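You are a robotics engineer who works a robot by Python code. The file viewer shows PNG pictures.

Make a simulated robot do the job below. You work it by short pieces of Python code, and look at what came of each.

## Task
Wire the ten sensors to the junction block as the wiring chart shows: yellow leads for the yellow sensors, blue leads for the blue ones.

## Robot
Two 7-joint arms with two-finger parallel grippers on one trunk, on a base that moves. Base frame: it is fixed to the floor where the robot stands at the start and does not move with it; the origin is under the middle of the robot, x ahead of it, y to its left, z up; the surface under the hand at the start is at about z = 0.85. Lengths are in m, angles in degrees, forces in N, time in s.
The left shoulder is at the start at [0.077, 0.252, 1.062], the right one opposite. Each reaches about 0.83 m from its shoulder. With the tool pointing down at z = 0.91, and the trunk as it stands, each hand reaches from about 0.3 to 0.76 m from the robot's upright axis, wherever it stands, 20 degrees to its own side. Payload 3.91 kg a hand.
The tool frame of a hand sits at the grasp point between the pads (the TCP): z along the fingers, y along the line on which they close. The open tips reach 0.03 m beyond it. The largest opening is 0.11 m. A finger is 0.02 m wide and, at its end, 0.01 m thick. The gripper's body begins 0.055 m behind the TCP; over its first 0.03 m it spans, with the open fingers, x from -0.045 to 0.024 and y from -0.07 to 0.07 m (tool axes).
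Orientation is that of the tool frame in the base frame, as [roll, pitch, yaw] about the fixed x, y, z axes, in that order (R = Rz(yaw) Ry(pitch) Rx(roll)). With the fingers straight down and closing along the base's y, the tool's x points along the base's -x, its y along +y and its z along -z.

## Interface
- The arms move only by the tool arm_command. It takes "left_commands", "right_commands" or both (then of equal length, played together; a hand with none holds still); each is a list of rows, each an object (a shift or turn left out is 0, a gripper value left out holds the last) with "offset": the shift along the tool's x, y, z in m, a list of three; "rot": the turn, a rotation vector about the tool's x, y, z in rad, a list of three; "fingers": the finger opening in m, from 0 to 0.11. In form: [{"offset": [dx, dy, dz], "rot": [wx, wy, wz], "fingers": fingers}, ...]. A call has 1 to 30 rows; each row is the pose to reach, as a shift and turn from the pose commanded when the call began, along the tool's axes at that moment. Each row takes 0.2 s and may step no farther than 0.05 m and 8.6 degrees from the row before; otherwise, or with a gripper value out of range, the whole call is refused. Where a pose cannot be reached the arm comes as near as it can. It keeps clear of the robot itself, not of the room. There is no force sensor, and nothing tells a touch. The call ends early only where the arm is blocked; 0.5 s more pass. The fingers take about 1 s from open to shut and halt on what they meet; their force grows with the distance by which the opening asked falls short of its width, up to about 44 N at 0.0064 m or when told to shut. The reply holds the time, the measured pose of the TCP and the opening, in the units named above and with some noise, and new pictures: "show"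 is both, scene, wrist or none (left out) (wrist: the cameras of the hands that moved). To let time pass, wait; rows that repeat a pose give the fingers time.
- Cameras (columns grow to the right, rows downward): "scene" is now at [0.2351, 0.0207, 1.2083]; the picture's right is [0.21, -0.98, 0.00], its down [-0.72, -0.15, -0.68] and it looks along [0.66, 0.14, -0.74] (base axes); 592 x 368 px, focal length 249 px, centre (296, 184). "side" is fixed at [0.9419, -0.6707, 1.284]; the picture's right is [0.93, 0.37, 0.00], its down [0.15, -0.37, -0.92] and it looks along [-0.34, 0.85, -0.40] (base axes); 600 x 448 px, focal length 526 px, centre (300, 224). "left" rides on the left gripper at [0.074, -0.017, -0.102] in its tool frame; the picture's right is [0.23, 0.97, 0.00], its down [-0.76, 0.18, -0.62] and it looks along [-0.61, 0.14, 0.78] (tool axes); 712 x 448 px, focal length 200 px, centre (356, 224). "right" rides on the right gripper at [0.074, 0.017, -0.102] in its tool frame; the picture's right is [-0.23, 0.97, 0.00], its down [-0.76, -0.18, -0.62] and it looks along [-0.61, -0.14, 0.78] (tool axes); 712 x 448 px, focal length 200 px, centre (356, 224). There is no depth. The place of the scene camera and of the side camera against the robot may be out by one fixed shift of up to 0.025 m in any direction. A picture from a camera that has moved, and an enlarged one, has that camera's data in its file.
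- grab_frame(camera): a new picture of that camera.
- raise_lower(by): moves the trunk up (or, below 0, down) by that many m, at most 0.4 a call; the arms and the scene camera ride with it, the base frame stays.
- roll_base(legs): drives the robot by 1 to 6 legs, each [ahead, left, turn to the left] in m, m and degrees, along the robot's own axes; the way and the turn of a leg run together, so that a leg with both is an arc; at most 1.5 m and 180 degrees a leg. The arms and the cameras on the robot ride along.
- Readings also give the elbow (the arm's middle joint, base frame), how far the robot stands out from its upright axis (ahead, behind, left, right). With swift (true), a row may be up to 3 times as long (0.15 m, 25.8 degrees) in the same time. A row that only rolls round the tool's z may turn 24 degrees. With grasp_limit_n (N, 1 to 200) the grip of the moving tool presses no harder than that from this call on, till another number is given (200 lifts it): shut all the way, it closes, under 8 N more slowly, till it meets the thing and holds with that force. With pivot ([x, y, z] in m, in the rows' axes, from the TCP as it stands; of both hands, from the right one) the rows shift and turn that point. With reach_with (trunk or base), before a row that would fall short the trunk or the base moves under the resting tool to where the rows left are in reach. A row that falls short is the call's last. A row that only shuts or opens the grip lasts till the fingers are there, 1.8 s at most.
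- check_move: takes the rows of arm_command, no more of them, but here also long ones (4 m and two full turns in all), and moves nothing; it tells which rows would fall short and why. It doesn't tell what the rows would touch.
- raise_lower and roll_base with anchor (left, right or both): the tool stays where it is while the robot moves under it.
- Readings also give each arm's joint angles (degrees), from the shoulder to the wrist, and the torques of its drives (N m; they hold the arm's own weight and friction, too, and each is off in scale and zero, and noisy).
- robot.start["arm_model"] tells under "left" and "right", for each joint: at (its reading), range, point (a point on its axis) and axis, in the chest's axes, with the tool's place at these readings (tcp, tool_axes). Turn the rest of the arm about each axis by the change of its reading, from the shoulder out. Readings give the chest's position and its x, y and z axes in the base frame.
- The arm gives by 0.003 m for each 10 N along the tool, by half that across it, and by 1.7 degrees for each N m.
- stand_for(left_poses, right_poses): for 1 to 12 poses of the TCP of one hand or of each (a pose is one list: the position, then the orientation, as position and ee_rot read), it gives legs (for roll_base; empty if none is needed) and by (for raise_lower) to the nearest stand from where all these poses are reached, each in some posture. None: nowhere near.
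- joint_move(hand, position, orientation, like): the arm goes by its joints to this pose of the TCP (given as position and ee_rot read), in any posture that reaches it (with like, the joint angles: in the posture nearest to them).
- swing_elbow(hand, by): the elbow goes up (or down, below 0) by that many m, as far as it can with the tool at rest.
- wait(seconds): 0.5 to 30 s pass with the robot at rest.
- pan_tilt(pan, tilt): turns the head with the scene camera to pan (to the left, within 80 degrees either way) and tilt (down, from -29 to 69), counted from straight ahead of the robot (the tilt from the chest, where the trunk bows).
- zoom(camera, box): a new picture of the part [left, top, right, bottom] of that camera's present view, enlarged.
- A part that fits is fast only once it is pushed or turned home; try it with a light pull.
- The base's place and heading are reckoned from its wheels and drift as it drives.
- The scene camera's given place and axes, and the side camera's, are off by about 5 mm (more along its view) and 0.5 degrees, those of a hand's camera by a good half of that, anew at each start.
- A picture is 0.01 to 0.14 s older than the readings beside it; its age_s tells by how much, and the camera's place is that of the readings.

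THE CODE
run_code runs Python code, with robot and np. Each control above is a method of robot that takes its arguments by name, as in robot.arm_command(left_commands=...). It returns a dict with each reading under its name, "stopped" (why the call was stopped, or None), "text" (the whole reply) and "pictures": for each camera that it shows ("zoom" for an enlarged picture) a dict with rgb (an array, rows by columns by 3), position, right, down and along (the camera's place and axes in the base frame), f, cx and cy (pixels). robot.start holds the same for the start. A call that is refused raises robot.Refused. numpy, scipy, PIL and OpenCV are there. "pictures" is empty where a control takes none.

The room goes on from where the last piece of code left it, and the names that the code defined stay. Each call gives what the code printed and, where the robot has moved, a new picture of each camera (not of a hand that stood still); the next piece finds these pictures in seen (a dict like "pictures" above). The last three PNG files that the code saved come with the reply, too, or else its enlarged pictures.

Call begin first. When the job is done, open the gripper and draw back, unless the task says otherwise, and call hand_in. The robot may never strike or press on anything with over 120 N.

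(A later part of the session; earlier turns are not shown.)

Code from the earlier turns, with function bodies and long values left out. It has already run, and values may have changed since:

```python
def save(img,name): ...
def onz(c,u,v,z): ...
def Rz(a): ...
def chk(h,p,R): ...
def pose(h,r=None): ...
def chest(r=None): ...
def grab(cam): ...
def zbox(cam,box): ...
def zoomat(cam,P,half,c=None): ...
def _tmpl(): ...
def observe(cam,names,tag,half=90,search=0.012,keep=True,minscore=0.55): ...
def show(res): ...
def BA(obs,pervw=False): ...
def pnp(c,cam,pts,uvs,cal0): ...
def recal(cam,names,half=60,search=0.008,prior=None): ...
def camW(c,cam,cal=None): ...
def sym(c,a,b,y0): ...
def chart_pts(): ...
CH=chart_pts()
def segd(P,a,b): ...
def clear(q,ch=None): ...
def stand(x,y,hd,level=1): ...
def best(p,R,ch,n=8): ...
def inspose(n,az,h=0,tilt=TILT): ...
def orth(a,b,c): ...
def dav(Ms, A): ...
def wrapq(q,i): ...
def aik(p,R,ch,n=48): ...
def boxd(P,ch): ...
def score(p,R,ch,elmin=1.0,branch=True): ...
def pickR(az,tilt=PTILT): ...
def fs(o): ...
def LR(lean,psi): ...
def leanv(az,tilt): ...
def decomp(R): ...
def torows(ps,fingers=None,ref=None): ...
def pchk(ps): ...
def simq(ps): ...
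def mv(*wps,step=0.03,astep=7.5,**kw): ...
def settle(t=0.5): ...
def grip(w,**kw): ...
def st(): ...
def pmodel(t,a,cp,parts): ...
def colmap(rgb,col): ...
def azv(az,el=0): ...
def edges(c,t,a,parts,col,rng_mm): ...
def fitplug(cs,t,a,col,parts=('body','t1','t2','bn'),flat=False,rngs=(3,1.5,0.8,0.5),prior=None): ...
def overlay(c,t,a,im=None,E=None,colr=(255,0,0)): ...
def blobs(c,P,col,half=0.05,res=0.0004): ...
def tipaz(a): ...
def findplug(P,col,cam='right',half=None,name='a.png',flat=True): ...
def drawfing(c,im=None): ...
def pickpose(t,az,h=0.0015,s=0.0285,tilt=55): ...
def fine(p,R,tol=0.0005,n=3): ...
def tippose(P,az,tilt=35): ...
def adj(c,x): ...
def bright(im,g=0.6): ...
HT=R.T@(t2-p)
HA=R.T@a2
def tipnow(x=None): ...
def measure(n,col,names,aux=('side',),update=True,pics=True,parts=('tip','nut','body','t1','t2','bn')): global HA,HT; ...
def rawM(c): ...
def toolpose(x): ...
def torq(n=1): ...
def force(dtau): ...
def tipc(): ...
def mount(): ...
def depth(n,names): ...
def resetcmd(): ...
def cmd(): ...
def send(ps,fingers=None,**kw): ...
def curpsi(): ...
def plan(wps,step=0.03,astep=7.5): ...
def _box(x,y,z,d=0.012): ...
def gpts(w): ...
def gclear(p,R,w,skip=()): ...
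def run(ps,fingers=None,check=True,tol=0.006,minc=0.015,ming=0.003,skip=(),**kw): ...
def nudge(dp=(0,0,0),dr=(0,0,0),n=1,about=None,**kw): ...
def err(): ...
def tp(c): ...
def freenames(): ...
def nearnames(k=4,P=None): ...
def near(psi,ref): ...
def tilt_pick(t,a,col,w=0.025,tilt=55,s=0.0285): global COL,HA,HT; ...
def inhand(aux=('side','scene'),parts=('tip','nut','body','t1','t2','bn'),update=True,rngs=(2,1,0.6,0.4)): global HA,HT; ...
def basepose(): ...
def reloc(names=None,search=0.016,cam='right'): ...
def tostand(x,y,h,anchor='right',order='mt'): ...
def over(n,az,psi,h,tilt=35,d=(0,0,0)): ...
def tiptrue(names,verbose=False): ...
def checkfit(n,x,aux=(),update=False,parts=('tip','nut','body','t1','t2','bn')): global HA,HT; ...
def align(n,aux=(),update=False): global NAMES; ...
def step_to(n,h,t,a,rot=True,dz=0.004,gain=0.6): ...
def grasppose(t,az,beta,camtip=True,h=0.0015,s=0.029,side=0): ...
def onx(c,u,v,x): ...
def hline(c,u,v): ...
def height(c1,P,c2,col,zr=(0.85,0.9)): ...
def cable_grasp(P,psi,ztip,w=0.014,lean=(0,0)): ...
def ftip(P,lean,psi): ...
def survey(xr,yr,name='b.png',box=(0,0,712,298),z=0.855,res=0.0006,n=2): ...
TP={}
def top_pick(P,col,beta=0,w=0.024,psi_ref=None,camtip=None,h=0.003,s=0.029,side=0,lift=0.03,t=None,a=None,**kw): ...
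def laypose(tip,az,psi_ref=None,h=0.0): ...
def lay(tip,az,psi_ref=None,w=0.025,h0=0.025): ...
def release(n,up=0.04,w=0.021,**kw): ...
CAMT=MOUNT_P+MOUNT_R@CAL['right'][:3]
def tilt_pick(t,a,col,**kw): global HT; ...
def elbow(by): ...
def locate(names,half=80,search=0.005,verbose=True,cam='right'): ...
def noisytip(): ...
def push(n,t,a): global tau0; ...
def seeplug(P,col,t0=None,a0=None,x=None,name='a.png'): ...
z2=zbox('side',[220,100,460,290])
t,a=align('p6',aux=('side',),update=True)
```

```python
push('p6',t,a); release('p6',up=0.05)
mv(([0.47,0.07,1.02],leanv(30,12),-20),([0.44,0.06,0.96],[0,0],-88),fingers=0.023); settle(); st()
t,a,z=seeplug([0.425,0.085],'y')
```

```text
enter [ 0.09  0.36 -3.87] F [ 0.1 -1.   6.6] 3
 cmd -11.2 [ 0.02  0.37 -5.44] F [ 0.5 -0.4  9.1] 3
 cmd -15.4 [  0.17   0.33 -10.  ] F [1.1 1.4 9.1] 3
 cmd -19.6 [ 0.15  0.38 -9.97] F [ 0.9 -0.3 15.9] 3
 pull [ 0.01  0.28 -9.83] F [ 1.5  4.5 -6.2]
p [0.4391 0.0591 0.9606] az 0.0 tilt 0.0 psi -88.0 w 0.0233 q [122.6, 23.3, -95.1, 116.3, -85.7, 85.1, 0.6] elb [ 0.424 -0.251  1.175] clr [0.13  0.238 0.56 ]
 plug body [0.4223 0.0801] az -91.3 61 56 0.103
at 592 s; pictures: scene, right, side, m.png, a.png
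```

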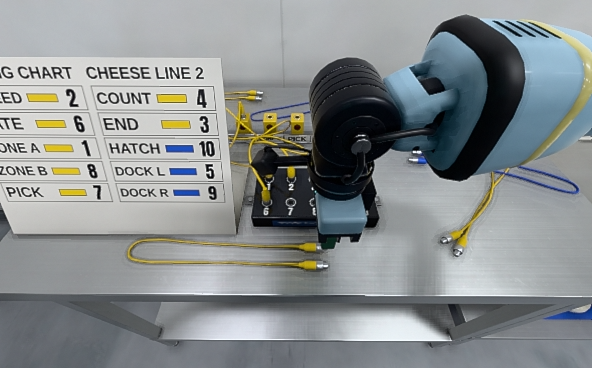

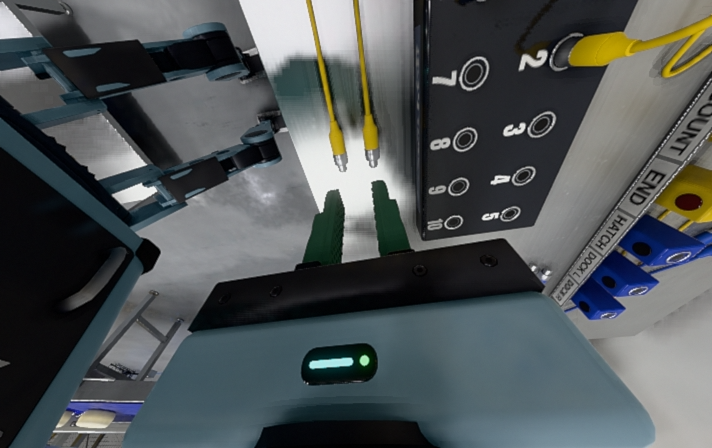

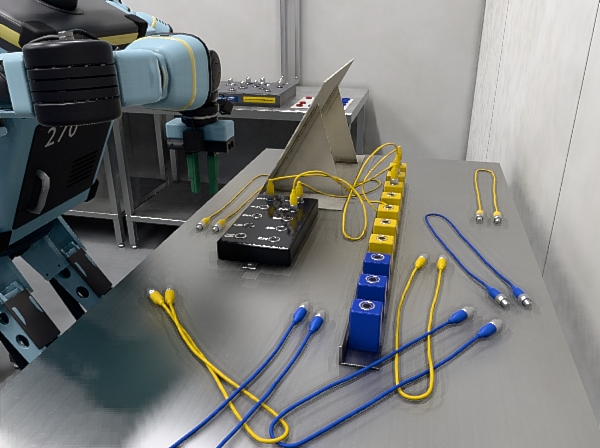

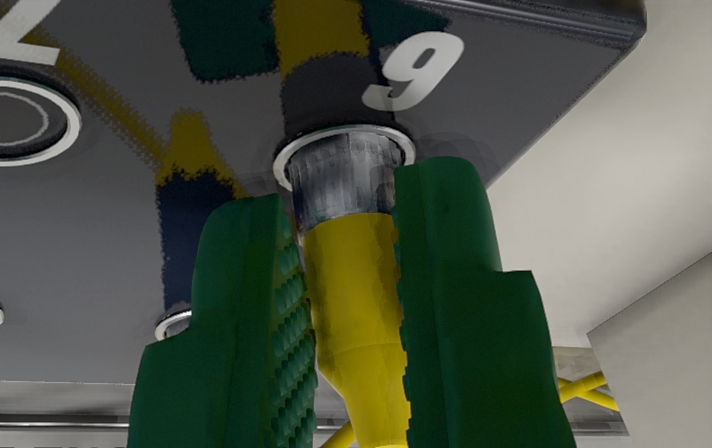

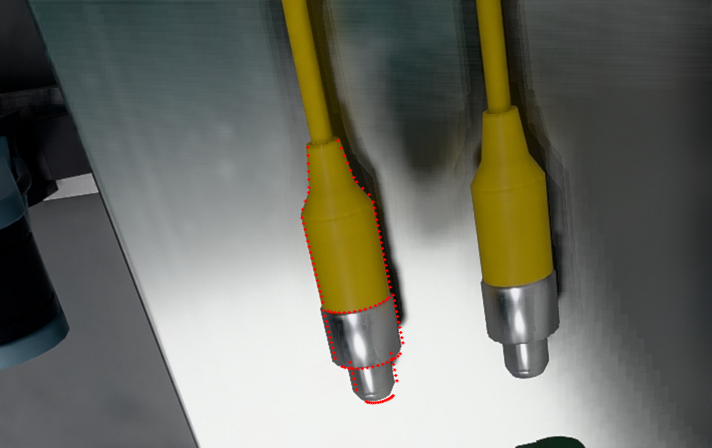

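```python
top_pick([0.456,0.08],'y',w=0.022,camtip=False,lift=0.06)
mv(([0.47,-0.10,0.95],[0,0],-50),step=0.02)
t,a=lay([0.655,-0.13],38)
mv((cmd()[0]+[-0.015,-0.015,0.03],leanv(38,10),-50),(None,leanv(38,30),-142)); settle(); st()
t,a,z=seeplug(t+a*0.03,'y')
```

```text
plug body [0.4558 0.0788] az -90.8 64 50 0.133
 plug body [0.4562 0.0794] az -92.1 51 48 0.024
 plug body [0.4554 0.0788] az -91.5 52 47 0.05
 width 0.013 psi -91.4965537106573
Traceback (most recent call last):
  File "code82", line 3, in <module>
    t,a=lay([0.655,-0.13],38)
        ~~~^^^^^^^^^^^^^^^^^^
  File "code56", line 25, in lay
    mv(laypose(tip,az,psi_ref,h0),step=0.02); mv(laypose(tip,az,psi_ref,0.0005),step=0.006); settle(); grip(w); settle(); nudge([0,0,0.05],n=3)
    ~~^^^^^^^^^^^^^^^^^^^^^^^^^^^^^^^^^^^^^^
  File "code27", line 50, in mv
    def mv(*wps,step=0.03,astep=7.5,**kw): run(plan(wps,step,astep),**kw)
                                           ~~~^^^^^^^^^^^^^^^^^^^^^^^^^^^
  File "code37", line 43, in run
    if 'every row is in reach' not in t: raise RuntimeError('CHECK '+t)
                                         ^^^^^^^^^^^^^^^^^^^^^^^^^^^^^^
RuntimeError: CHECK right hand would fall short: row 13 (row 13: joint 7 at its end (1 is at the shoulder); short by 0.005 m and 3.0 degrees; another posture of the arm reaches the last pose; with reach_with the robot looks for a place from which the rows are in reach)
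at 601 s; pictures: scene, right, side, a.png
```

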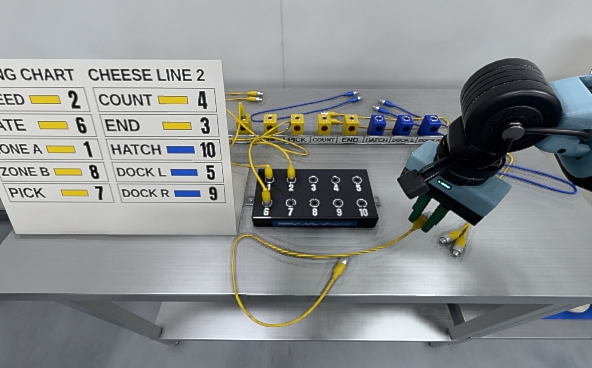

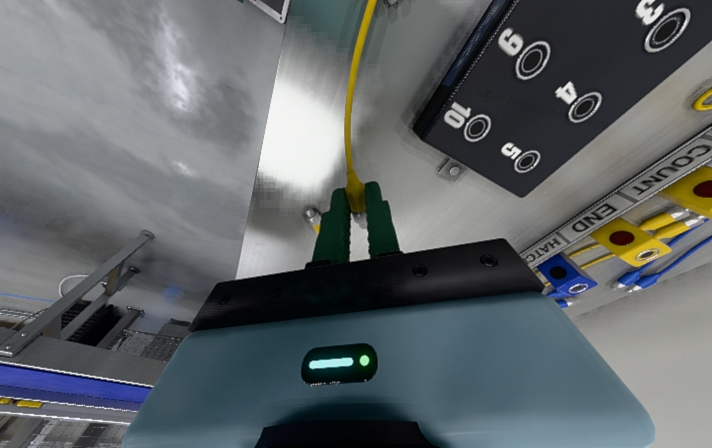

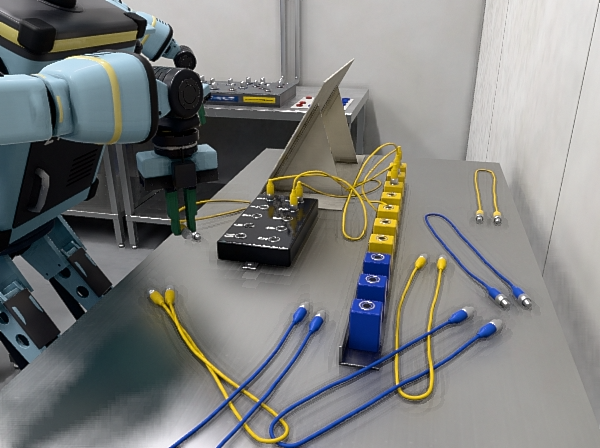

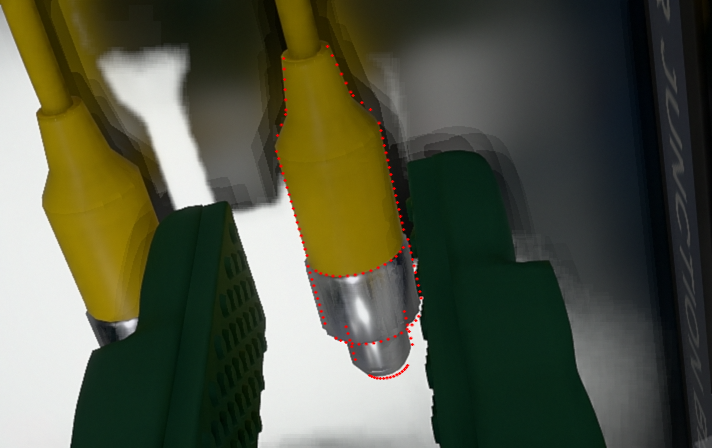

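```python
t,a=lay([0.66,-0.135],26)
mv((cmd()[0]+[-0.015,-0.01,0.03],leanv(26,10),-60),(None,leanv(26,30),-154)); settle(); st()
t,a,z=seeplug(t+a*0.03,'y')
p,l,psi=pickpose(t,tipaz(a)); print(gclear(p,LR(l,psi),0.024),fs(score(p,LR(l,psi),chest())))
```

```text
p [ 0.615  -0.1561  0.964 ] az 26.0 tilt 30.0 psi -154.0 w 0.0244 q [112.9, 58.3, -88.2, 107.9, -105.1, 62.4, 26.9] elb [ 0.307 -0.413  1.133] clr [0.314 0.211 0.411]
 plug body [ 0.6359 -0.1472] az -24.7 62 50 0.055
(0.0027, 'block')  0.6
at 615 s; pictures: scene, right, side, a.png
```

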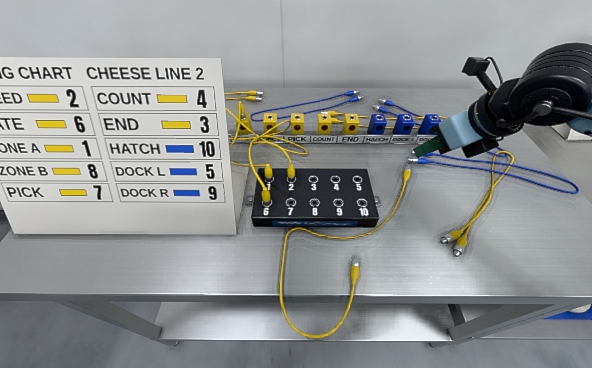

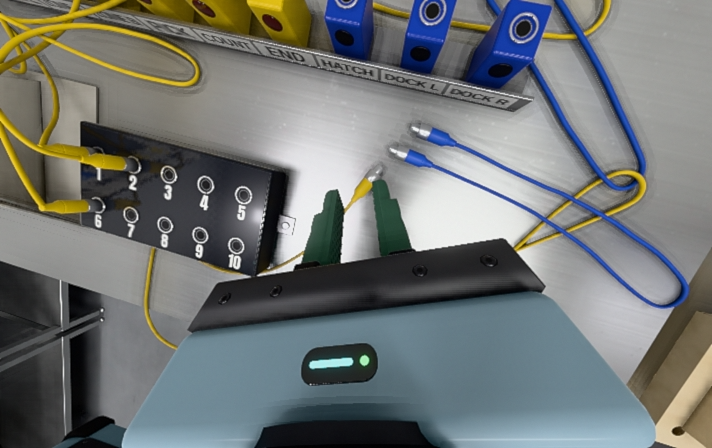

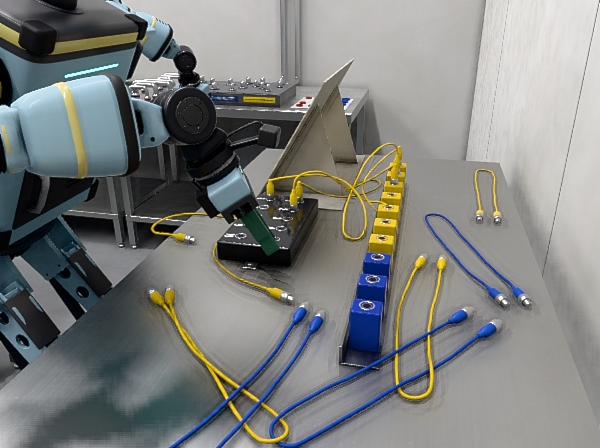

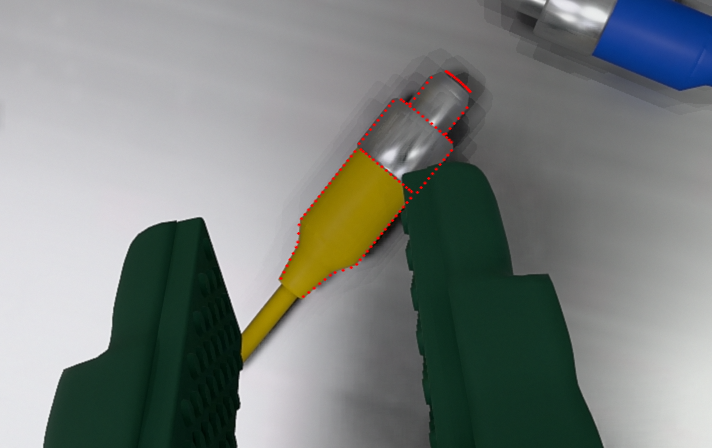

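```python
def finish_pick(t,a,col,zbias=None):
    global HT,HA,COL
    COL=col; wd=grip(0.0); settle()
    names=nearnames(3); x,got=locate(names) if names else (np.zeros(6),[])
    if len(got)<1:
        p,R=toolpose(np.zeros(6)); x=np.zeros(6); x[2]=np.mean([p[2],pose('right')[0][2]]+([] if zbias is None else [cmd()[0][2]+zbias]*2))-p[2]
    t,a,z=seeplug(t+a*0.02,col,t,a,x); p,R=tp(z)
    HT=R.T@(t-p);HA=R.T@a; HA[1]*=0.3;HA/=np.linalg.norm(HA)
    v=HT-CAMT; HT=HT+0.001*v/np.linalg.norm(v); HT[1]=0.0002+0.3*(HT[1]-0.0002)
    print(' width',wd,'HT',HT*1000,'HA',HA,'corner h %.1f'%(((p+R@[-.01,0,.03])[2]-0.85)*1000))
    if not 0.0122<wd<0.0145: raise RuntimeError('odd grip')
    nudge([0,0,0.03],n=3)
def regrasp(tip,az,w=0.018,**kw):
    col=TP['col']; t=np.array([tip[0],tip[1],0.8573]); a=-azv(az)
    mv(laypose(tip,az,None,0.025),step=0.02,**kw); mv(laypose(tip,az,None,0.0003),step=0.006,**kw); settle()
    b0=np.linalg.norm(TP['l'])*np.sign(TP['l']@azv(TP['az'])[:2]+1e-9); ref=curpsi()[1]; assert abs(near(az-180,ref)-ref)<5
    zb=[pose('right')[0][2]-cmd()[0][2],toolpose(np.zeros(6))[0][2]-cmd()[0][2]]
    wps=[]
    for b in np.arange(b0+11,50,11):
        p,l,psi=grasppose(t,az,b,True,0.002-np.mean(zb),0.03); wps.append((p,l,near(psi,ref)))
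    p,l,psi=pickpose(t,az,0.002-np.mean(zb)); wps.append((p,l,near(psi,ref)))
    ps=plan(wps,0.01,5); tx=pchk(ps)
    if 'every row' not in tx: raise RuntimeError('CHECK '+tx)
    grip(w); settle(); run(ps,**kw); settle()
    t,a,z=seeplug(t+a*0.025,col,t,a,name='b.png'); p,R=tp(z)
    zb+=[p[2]-cmd()[0][2],pose('right')[0][2]-cmd()[0][2]]; bias=p-cmd()[0]; bias[2]=np.mean(zb[2:])*0.7+0.3*np.mean(zb[:2])
    # keep the heading, only slide along and across
    C=t+a*0.03; t_=C+azv(az)*0.03; pp,l,psi=pickpose(t_,az,0.0010); mv((pp-bias,l,near(psi,ref)),step=0.004,**kw); settle()
    finish_pick(t_,-azv(az),col,bias[2])
top_pick(None,'y',camtip=True,psi_ref=-205,t=t,a=a)
regrasp([0.655,-0.13],38); st()
```

```text
plug body [ 0.6356 -0.1477] az -24.8 64 56 0.073
 plug body [ 0.6357 -0.1477] az -25.0 64 55 0.066
 width 0.0135 psi -205.02915579009323
 plug body [ 0.6299 -0.1483] az -153.0 33 16 0.251
Traceback (most recent call last):
  File "code84", line 31, in <module>
    regrasp([0.655,-0.13],38); st()
    ~~~~~~~^^^^^^^^^^^^^^^^^^
  File "code84", line 25, in regrasp
    t,a,z=seeplug(t+a*0.025,col,t,a,name='b.png'); p,R=tp(z)
          ~~~~~~~^^^^^^^^^^^^^^^^^^^^^^^^^^^^^^^^
  File "code75", line 17, in seeplug
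    if info['inl']<22: raise RuntimeError('poor plug fit')
                       ^^^^^^^^^^^^^^^^^^^^^^^^^^^^^^^^^^^
RuntimeError: poor plug fit
at 631 s; pictures: scene, right, side, a.png, b.png
```

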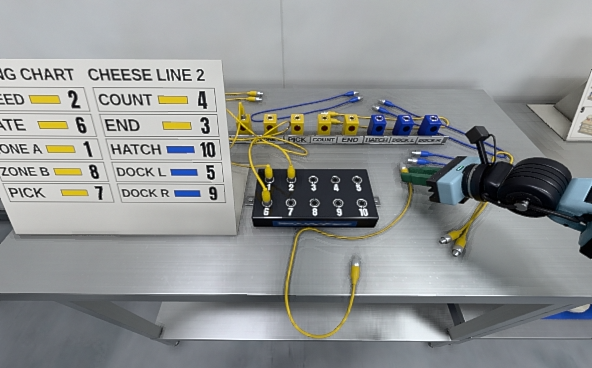

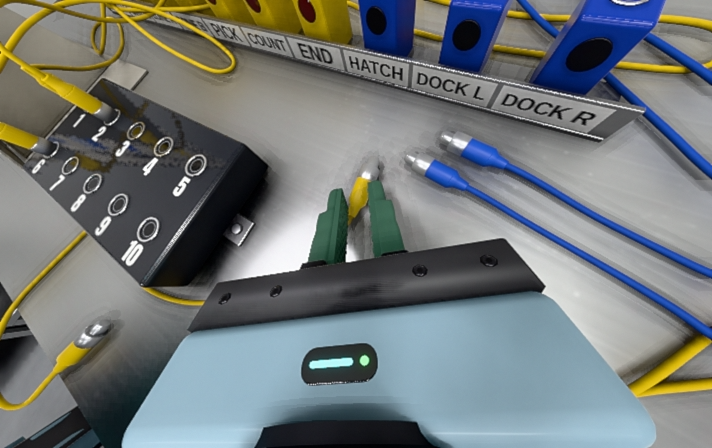

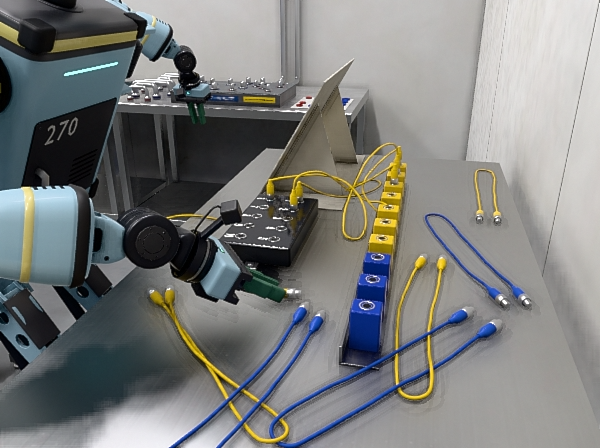

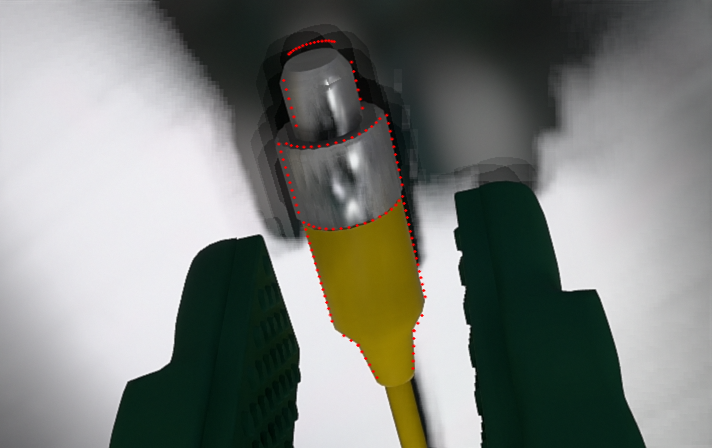

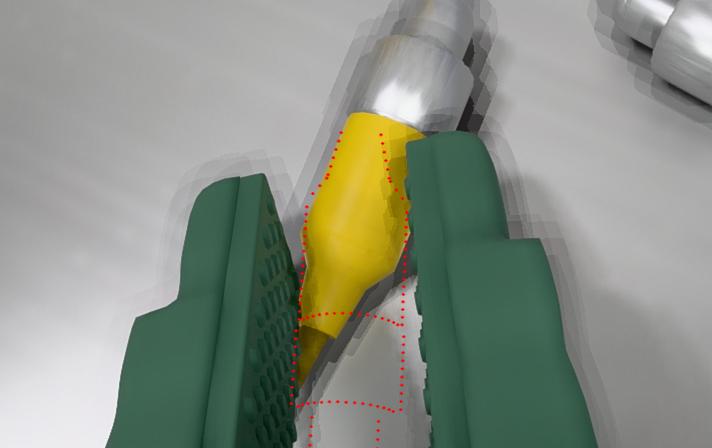

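```python
grip(0.032); settle()
c=grab('right'); C=onz(c,359,190,0.8573); a=-azv(0); t=C-a*0.031
t,a,z=seeplug(C,'y',t,a,name='b.png'); p,R=tp(z)
def grab_here(t,a,az,col,z,**kw):
    p,R=tp(z); bias=p-cmd()[0]; bias[2]=(bias[2]+pose('right')[0][2]-cmd()[0][2])/2*0.7
    C=t+a*0.029; t_=C+azv(az)*0.029; pp,l,psi=pickpose(t_,az,0.0012); mv((pp-bias,l,near(psi,curpsi()[1])),step=0.004,**kw); settle()
    finish_pick(t_,-azv(az),col,bias[2])
print(chk('right',*(lambda p,l,s:(p,LR(l,s)))(*pickpose(t,25)))['text'])
grab_here(t,a,25,'y',z); st()
```

```text
plug body [ 0.6353 -0.1474] az -12.4 65 61 0.064
every row is in reach
locate ['p5', 'p10', 'p4'] shift mm [0.48 1.01 0.16] deg [ 0.14  0.06 -0.05] res 1.5
 plug body [ 0.6362 -0.1461] az -172.3 26 14 0.243
Traceback (most recent call last):
  File "code85", line 9, in <module>
    grab_here(t,a,25,'y',z); st()
    ~~~~~~~~~^^^^^^^^^^^^^^
  File "code85", line 7, in grab_here
    finish_pick(t_,-azv(az),col,bias[2])
    ~~~~~~~~~~~^^^^^^^^^^^^^^^^^^^^^^^^^
  File "code84", line 7, in finish_pick
    t,a,z=seeplug(t+a*0.02,col,t,a,x); p,R=tp(z)
          ~~~~~~~^^^^^^^^^^^^^^^^^^^^
  File "code75", line 17, in seeplug
    if info['inl']<22: raise RuntimeError('poor plug fit')
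                       ^^^^^^^^^^^^^^^^^^^^^^^^^^^^^^^^^^^
RuntimeError: poor plug fit
at 635 s; pictures: scene, right, side, b.png, a.png
```

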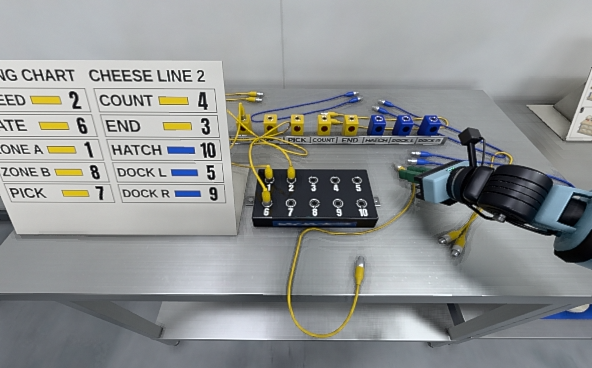

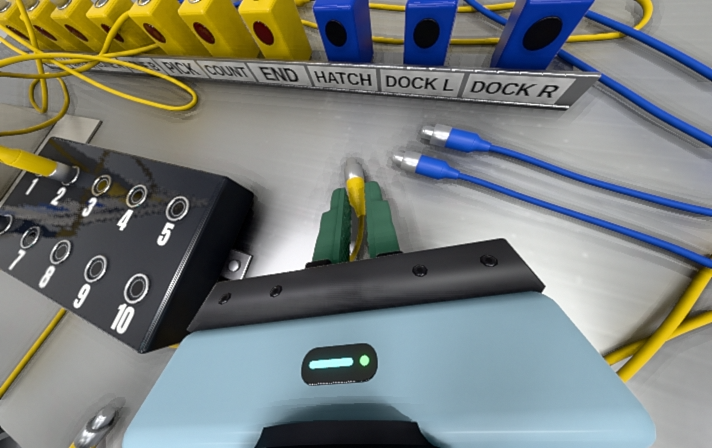

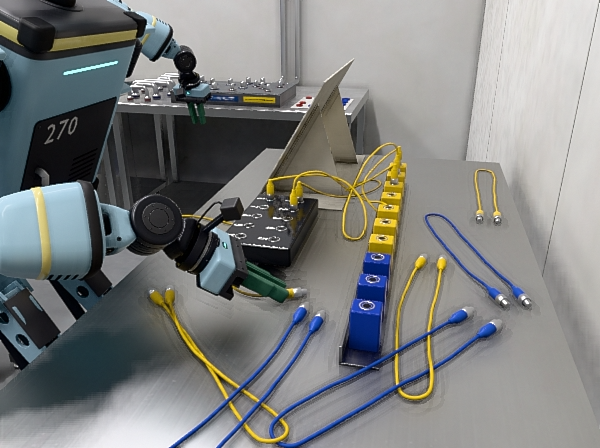

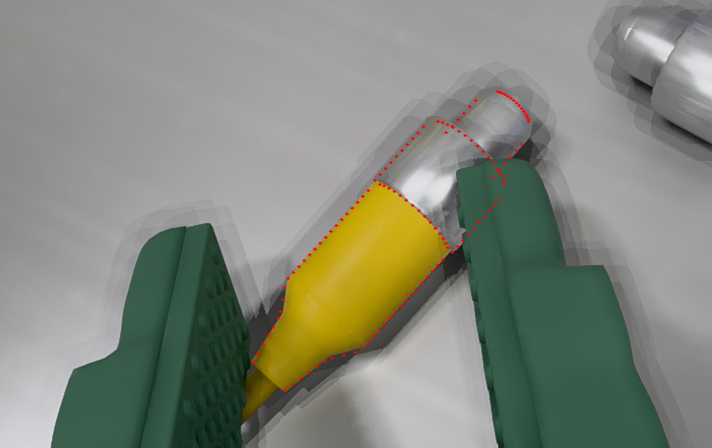

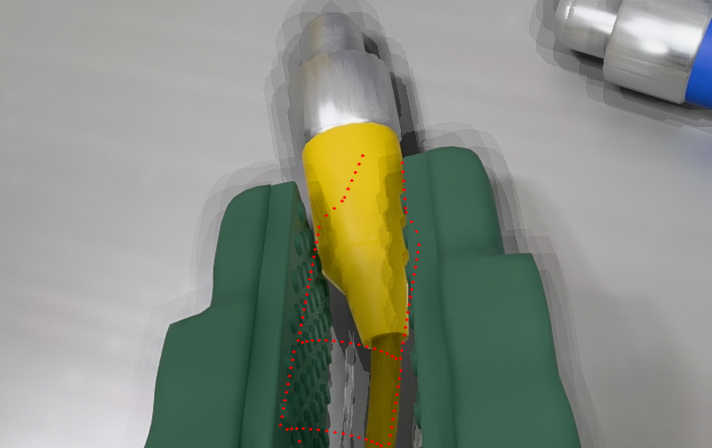

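```python
st()
x,got=locate(nearnames(3)); z1=adj(zoomat('right',[0.64,-0.145,0.857],60),x); z2=zoomat('side',[0.64,-0.145,0.857],50)
c=adj(grab('right'),x); C=onz(c,356,188,0.8573); a=-azv(25); t=C-a*0.028
t,a,info=fitplug([z1,z2],t,a,'y'); print(t,a,info['n'],info['inl'],tipaz(a))
p,R=tp(z1); print(R.T@(t-p),R.T@a)
save(np.hstack([overlay(z1,t,a),overlay(z2,t,a)]),'a.png')
```

```text
p [ 0.6234 -0.1555  0.8769] az 25.0 tilt 55.0 psi -155.0 w 0.0135 q [79.3, 62.0, -73.5, 110.2, -146.3, 33.1, 43.8] elb [ 0.258 -0.426  1.047] clr [0.327 0.079 0.446]
locate ['p5', 'p10', 'p4'] shift mm [0.48 1.01 0.16] deg [ 0.14  0.06 -0.05] res 1.5
[ 0.6763 -0.1283  0.8564] [-0.8923 -0.4514  0.0025] 87 75 26.83520385124929
[ 0.0188 -0.0009  0.0598] [-0.5721  0.0327 -0.8195]
at 635 s; pictures: a.png
```

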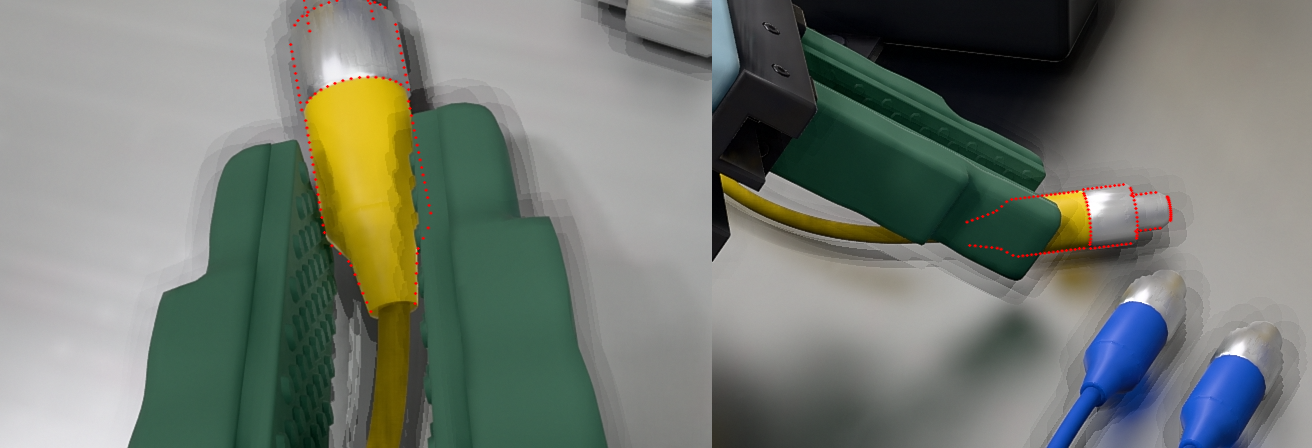

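```python
d=azv(25); nudge(d*0.02+[0,0,0.001],n=4); nudge([0,0,-0.001]); settle()
grip(0.0168); settle(); nudge(d*0.012,n=4); settle()
t=t+d*0.02
t,a,z=seeplug(t+a*0.025,'y',t,a,name='b.png'); p,R=tp(z); print(R.T@(t-p))
finish_pick(t,-d,'y')
```

```text
plug body [ 0.6664 -0.1315] az -160.3 36 20 0.24
Traceback (most recent call last):
  File "code87", line 4, in <module>
    t,a,z=seeplug(t+a*0.025,'y',t,a,name='b.png'); p,R=tp(z); print(R.T@(t-p))
          ~~~~~~~^^^^^^^^^^^^^^^^^^^^^^^^^^^^^^^^
  File "code75", line 17, in seeplug
    if info['inl']<22: raise RuntimeError('poor plug fit')
                       ^^^^^^^^^^^^^^^^^^^^^^^^^^^^^^^^^^^
RuntimeError: poor plug fit
at 640 s; pictures: scene, right, side, b.png
```

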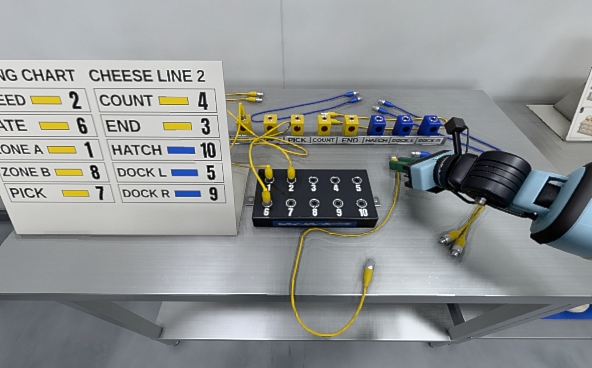

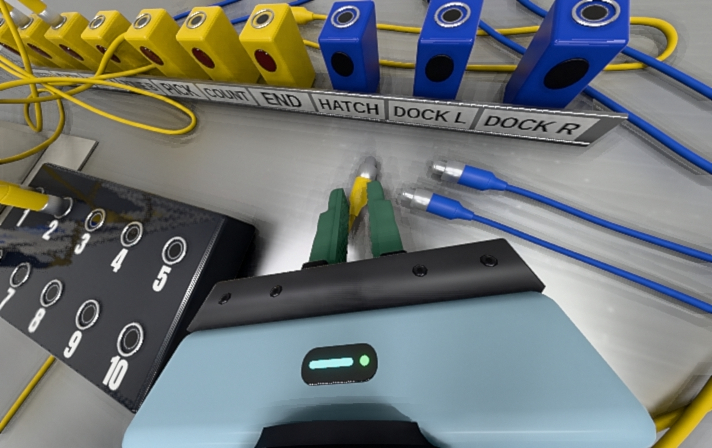

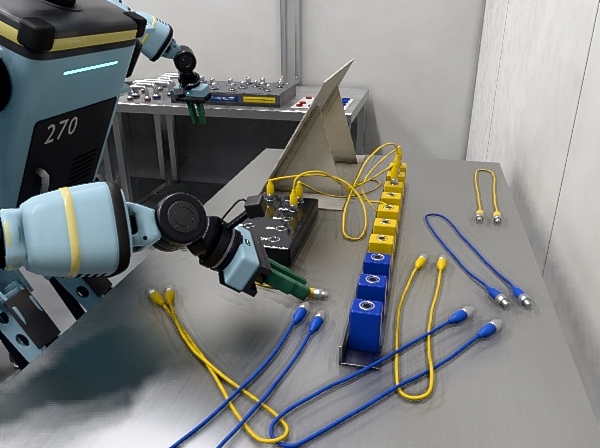

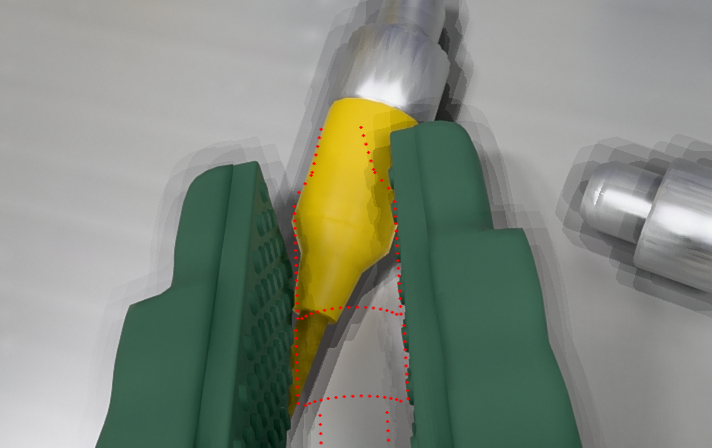

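```python
grip(0.04); settle(); nudge([0,0,0.035],n=3); settle()
def seeplug(P,col,t0=None,a0=None,x=None,name='a.png',flip=None):
    P=np.array([P[0],P[1],0.8573]); c=grab('right'); flip=(t0 is None) if flip is None else flip
    z=zoomat('right',P,max(60,c['f']*(0.07 if t0 is None else 0.05)/((P-c['position'])@c['along'])),c)
    if x is not None: z=adj(z,x)
    b=blobs(z,P,col)
    if t0 is None:
        if not b: save(z['rgb'],name); raise RuntimeError('no plug')
        t0,a0=b[0][:2]
    C=t0+a0*0.031; cand=[(C,a0,(3,1.5,0.8,0.5)),(C,a0,(1.5,0.8,0.5))]
    if b and np.linalg.norm(b[0][2]-C)<0.016: cand+=[(b[0][0]+b[0][1]*0.031,b[0][1]*np.sign(b[0][1]@a0),(3,1.5,0.8,0.5))]
    cand+=[(C+a0*ds,Rz(da)@a0,(2.5,1.2,0.5)) for da,ds in[(8,0),(-8,0),(0,0.005),(0,-0.005),(0,-0.01),(20,0),(-20,0),(20,-0.008),(-20,-0.008)]]
    if flip: cand.insert(2,(C,-a0,(3,1.5,0.8,0.5)))
    out=[]
    for C_,a1,rg in cand:
        try: out.append(fitplug([z],C_-a1*0.031,a1,col,flat=True,rngs=rg))
        except Exception: continue
        if out[-1][2]['inl']>=42: break
    t,a,info=max(out,key=lambda o:o[2]['inl']); save(overlay(z,t,a),name)
    print(' plug body',(t+a*0.031)[:2],'az %.1f'%tipaz(a),info['n'],info['inl'],info['med'])
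    if info['inl']<22: raise RuntimeError('poor plug fit')
    return t,a,z
t,a,z=seeplug([0.675,-0.13],'y')
for az in (tipaz(a),tipaz(a)+10,tipaz(a)+18):
    C=t+a*0.029; p,l,psi=pickpose(C+azv(az)*0.029,az); psi=near(psi,-170); print(round(az),gclear(p,LR(l,psi),0.028),fs(score(p,LR(l,psi),chest())),pchk(plan([(p,l,psi)])))
```

```text
plug body [ 0.6776 -0.1307] az -3.2 65 60 0.034
-3 (0.0069, 'block')  0.1 every row is in reach
7 (0.0207, 'block')  0.1 every row is in reach
15 (0.0332, 'block')  0.4 every row is in reach
at 643 s; pictures: scene, right, side, a.png
```

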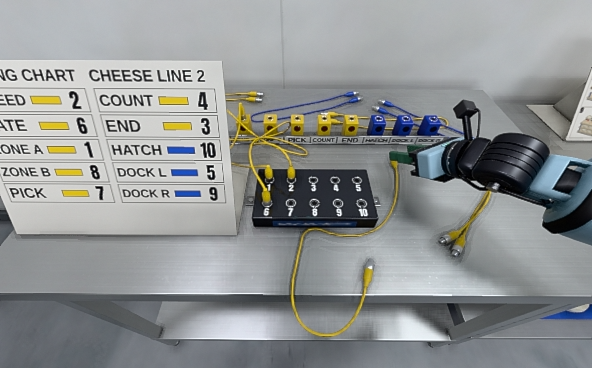

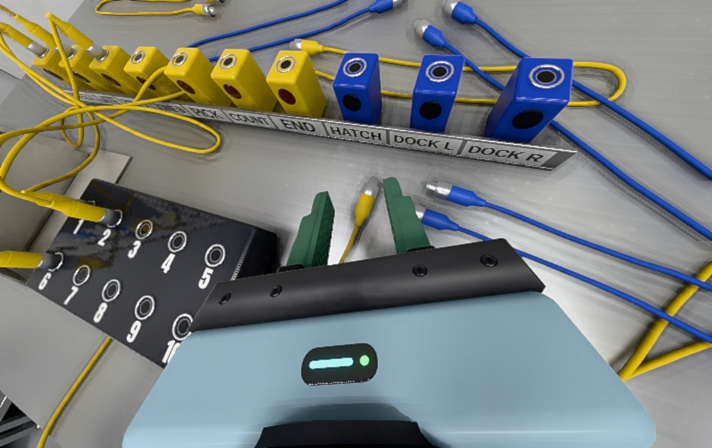

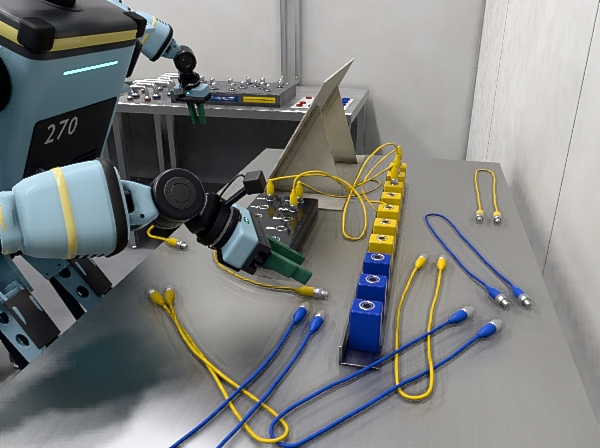

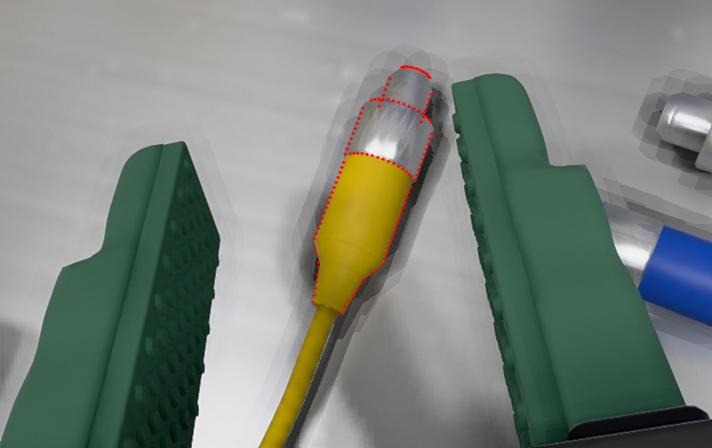

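```python
def tilt_pick(t,a,col,w=0.025,daz=0,s=0.0285,**kw):
    zb=[]
    def pp_(h):
        az=tipaz(a)+daz; C=t+a*0.029; t_=C+azv(az)*0.029; pp,l,psi=pickpose(t_,az,h,s); return pp,l,near(psi,curpsi()[1]),t_,az
    for h in (0.035,0.012):
        mv(pp_(h)[:3],fingers=w,step=0.015,**kw); settle()
        t,a,z=seeplug(t+a*0.025,col,t,a); p,R=tp(z); zb+=[p[2]-cmd()[0][2],pose('right')[0][2]-cmd()[0][2]]
    bias=p-cmd()[0]; bias[2]=np.mean(zb)
    pp,l,psi,t_,az=pp_(0.001)
    mv((pp-bias,l,psi),step=0.004,**kw); settle()
    finish_pick(t_,-azv(az),col,bias[2])
tilt_pick(t,a,'y',daz=4); st()
mv(([0.65,-0.12,1.0],leanv(10,35),-160),([0.62,-0.05,1.05],leanv(30,15),-70),([0.60,0.02,1.05],leanv(30,30),20),over('p3',30,30,0.06),step=0.02); settle(); st()
```

```text
plug body [ 0.6774 -0.1296] az -3.1 65 57 0.041
 plug body [ 0.6779 -0.1304] az -2.8 65 57 0.08
locate ['HATCH', 'DOCKL', 'END'] shift mm [ 0.54  0.84 -1.04] deg [ 0.02 -0.   -0.02] res 0.4
 plug body [ 0.6778 -0.1292] az 1.9 45 36 0.083
 width 0.0132 HT [10.3114  0.0458 49.5065] HA [-0.5725  0.0051 -0.8199] corner h 1.0
p [ 0.6625 -0.13    0.9069] az 1.2 tilt 55.0 psi -178.8 w 0.0132 q [104.0, 49.7, -98.0, 108.9, -159.8, 58.2, 84.2] elb [ 0.342 -0.378  1.093] clr [0.281 0.113 0.437]
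Traceback (most recent call last):
  File "code89", line 13, in <module>
    mv(([0.65,-0.12,1.0],leanv(10,35),-160),([0.62,-0.05,1.05],leanv(30,15),-70),([0.60,0.02,1.05],leanv(30,30),20),over('p3',30,30,0.06),step=0.02); settle(); st()
    ~~^^^^^^^^^^^^^^^^^^^^^^^^^^^^^^^^^^^^^^^^^^^^^^^^^^^^^^^^^^^^^^^^^^^^^^^^^^^^^^^^^^^^^^^^^^^^^^^^^^^^^^^^^^^^^^^^^^^^^^^^^^^^^^^^^^^^^^^^^^^^^^
  File "code27", line 50, in mv
    def mv(*wps,step=0.03,astep=7.5,**kw): run(plan(wps,step,astep),**kw)
                                           ~~~^^^^^^^^^^^^^^^^^^^^^^^^^^^
  File "code37", line 43, in run
    if 'every row is in reach' not in t: raise RuntimeError('CHECK '+t)
                                         ^^^^^^^^^^^^^^^^^^^^^^^^^^^^^^
RuntimeError: CHECK right hand would fall short: row 16, 17, 18, 19 (row 16: joint 6, 7 at its end (1 is at the shoulder); short by 0.003 m and 56.0 degrees; another posture of the arm reaches the last pose; with reach_with the robot looks for a place from which the rows are in reach)
at 650 s; pictures: scene, right, side, a.png
```

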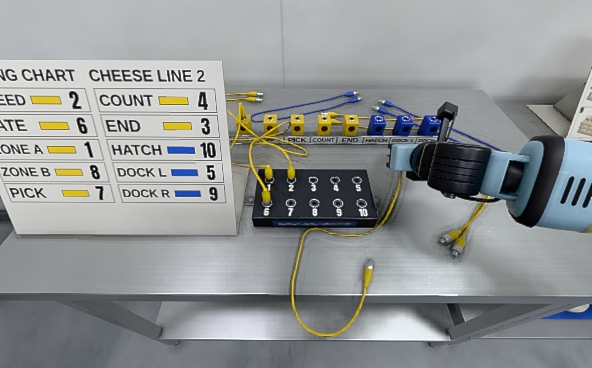

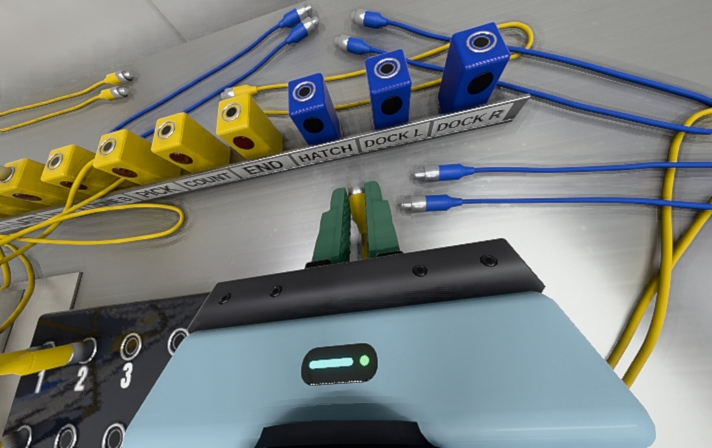

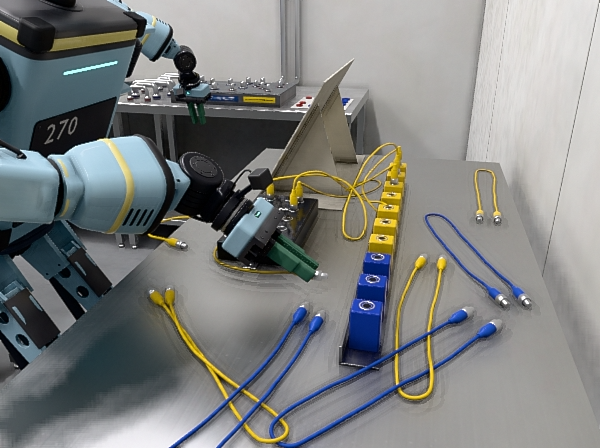

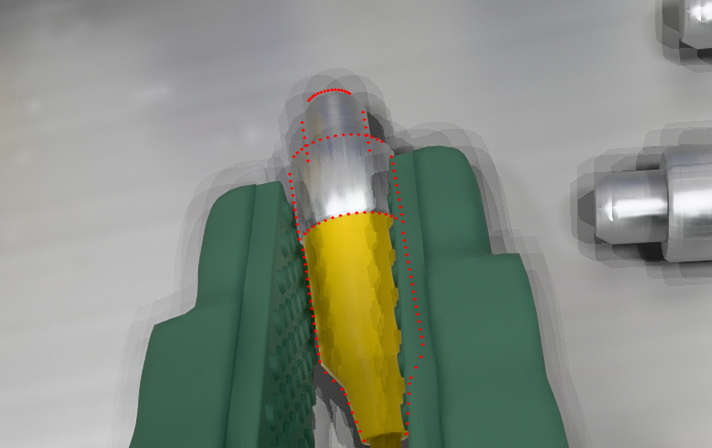

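```python
mv(([0.65,-0.12,1.0],leanv(30,25),-175),step=0.02); st()
mv(([0.62,-0.05,1.05],leanv(30,15),-70),step=0.02); st()
mv(([0.60,0.02,1.05],leanv(30,30),20),over('p3',30,30,0.06),step=0.02); settle(); st()
```

```text
p [ 0.6487 -0.1186  1.0021] az 30.0 tilt 25.0 psi -175.0 w 0.0132 q [121.7, 47.5, -93.3, 95.8, -94.5, 67.0, 45.0] elb [ 0.354 -0.371  1.168] clr [0.285 0.248 0.364]
p [ 0.6193 -0.0507  1.0495] az 30.0 tilt 15.0 psi -70.0 w 0.0132 q [129.2, 36.3, -93.7, 93.2, -85.9, 80.3, -52.6] elb [ 0.391 -0.317  1.205] clr [0.191 0.288 0.383]
p [0.5768 0.061  0.9929] az 30.0 tilt 35.0 psi 30.0 w 0.0132 q [124.9, 31.2, -98.8, 113.2, -115.1, 63.0, -119.7] elb [ 0.405 -0.292  1.183] clr [0.106 0.239 0.454]
at 661 s; pictures: scene, right, side
```

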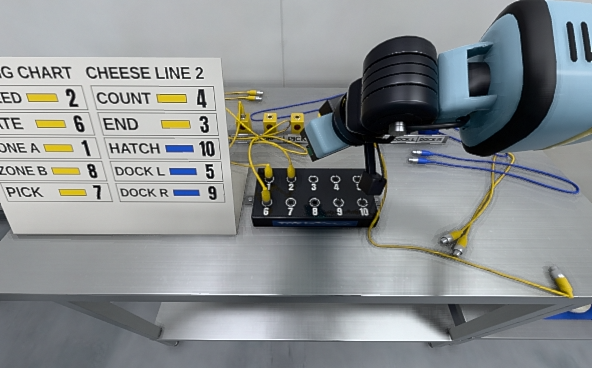

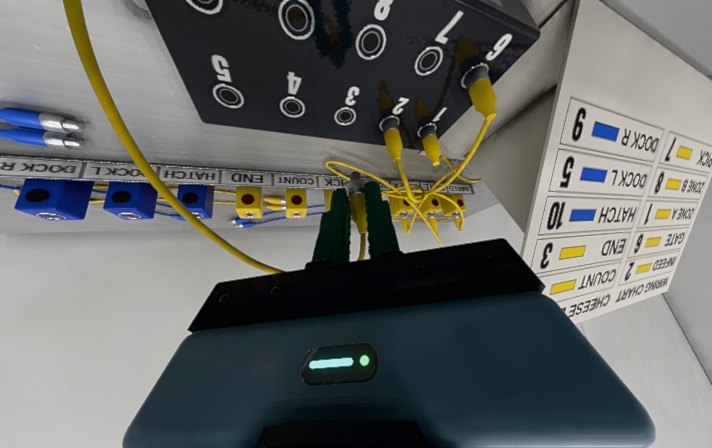

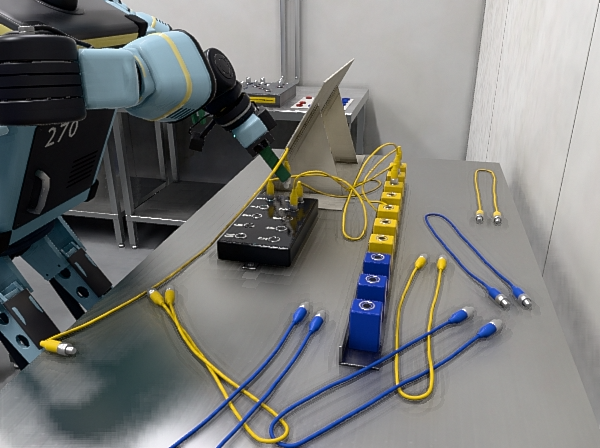

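```python
mv(over('p3',30,30,0.018),step=0.01)
t,a=align('p3',aux=('side',),update=True); print(HT,HA)
```

```text
locate ['p3', 'p4', 'p8', 'p9', 'p7', 'p5'] shift mm [ 1.16  0.32 -1.81] deg [-0.03 -0.02 -0.07] res 0.8
 fit 94 56 0.193 change mm [-0.35  0.07  0.02] tip-socket [-1.01  0.13 17.09] lean [0.3 0.1]
 at [-0.75  0.05  9.13] [0.3 0.2] ['p3', 'p4', 'p8', 'p9']
 at [-0.16 -0.09  4.09] [0.3 0.1] ['p3', 'p4', 'p8', 'p9']
 fit 87 50 0.174 change mm [ 0.33  0.01 -0.11] tip-socket [ 0.16 -0.08  3.99] lean [-0.   0.1]
[0.0105 0.0003 0.0493] [-0.5778  0.0002 -0.8162]
at 666 s; pictures: scene, right, side, m.png
```

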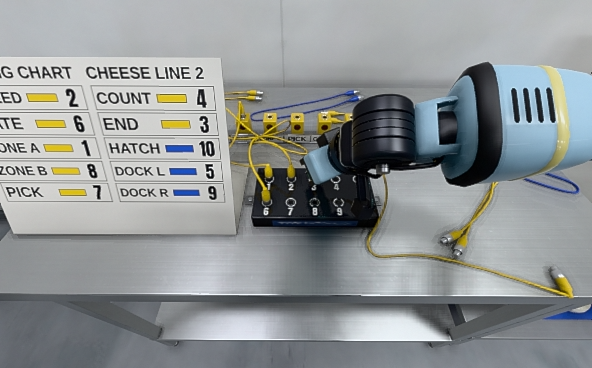

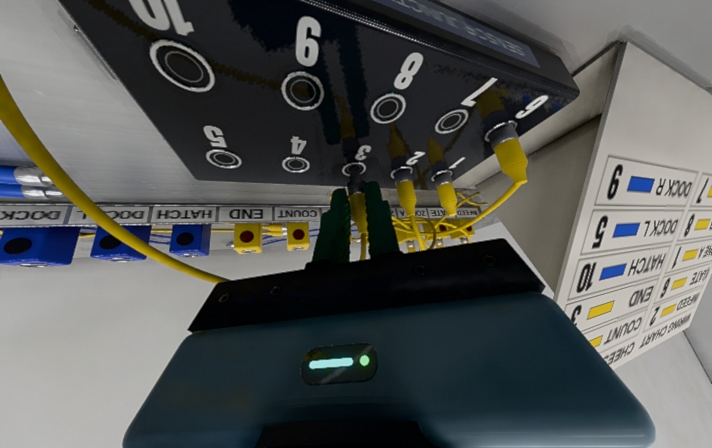

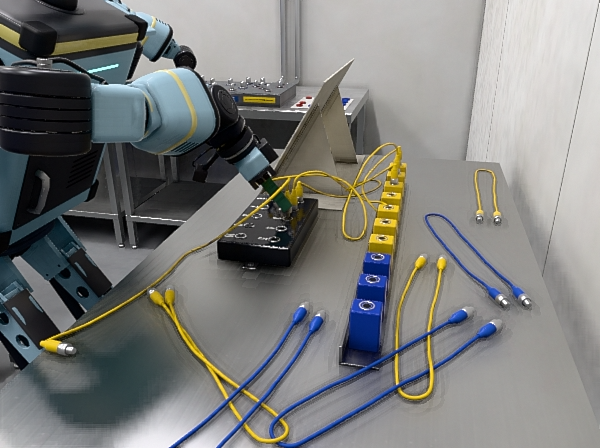

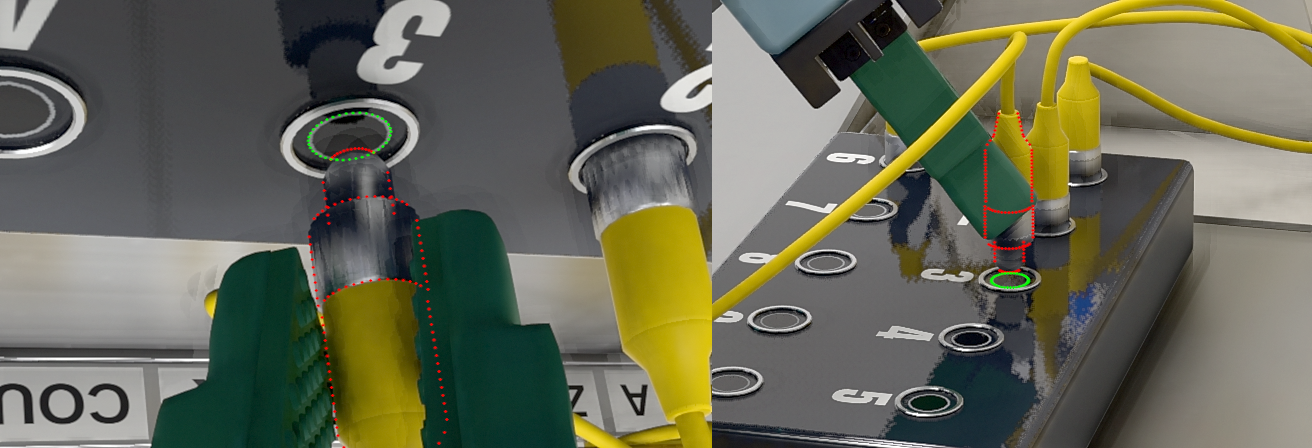

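```python
push('p3',t,a); release('p3',up=0.07)
mv(([0.52,-0.08,1.06],leanv(20,15),-30),([0.43,-0.31,0.98],[0,0],-165),fingers=0.026); settle(); st()
t,a,z=seeplug([0.405,-0.335],'y')
```

```text
enter [ 0.03 -0.17 -4.05] F [-1.3 -0.8  5.8] 3
 cmd -11.2 [ 0.06 -0.16 -5.34] F [-0.6 -1.8  9.8] 3
 cmd -15.4 [ 0.08 -0.13 -9.84] F [-0.7 -1.3  8.7] 3
 cmd -19.6 [ 0.18 -0.01 -9.89] F [-2.  -2.6 16.6] 3
 pull [ 0.12 -0.05 -9.79] F [-2.2 -1.3 -3.8]
Traceback (most recent call last):
  File "code92", line 2, in <module>
    mv(([0.52,-0.08,1.06],leanv(20,15),-30),([0.43,-0.31,0.98],[0,0],-165),fingers=0.026); settle(); st()
    ~~^^^^^^^^^^^^^^^^^^^^^^^^^^^^^^^^^^^^^^^^^^^^^^^^^^^^^^^^^^^^^^^^^^^^^^^^^^^^^^^^^^^
  File "code27", line 50, in mv
    def mv(*wps,step=0.03,astep=7.5,**kw): run(plan(wps,step,astep),**kw)
                                           ~~~^^^^^^^^^^^^^^^^^^^^^^^^^^^
  File "code37", line 43, in run
    if 'every row is in reach' not in t: raise RuntimeError('CHECK '+t)
                                         ^^^^^^^^^^^^^^^^^^^^^^^^^^^^^^
RuntimeError: CHECK right hand would fall short: row 14, 15 (row 14: joint 7 at its end (1 is at the shoulder); short by 0.014 m and 181.0 degrees; another posture of the arm reaches the last pose; with reach_with the robot looks for a place from which the rows are in reach)
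at 679 s; pictures: scene, right, side, m.png
```

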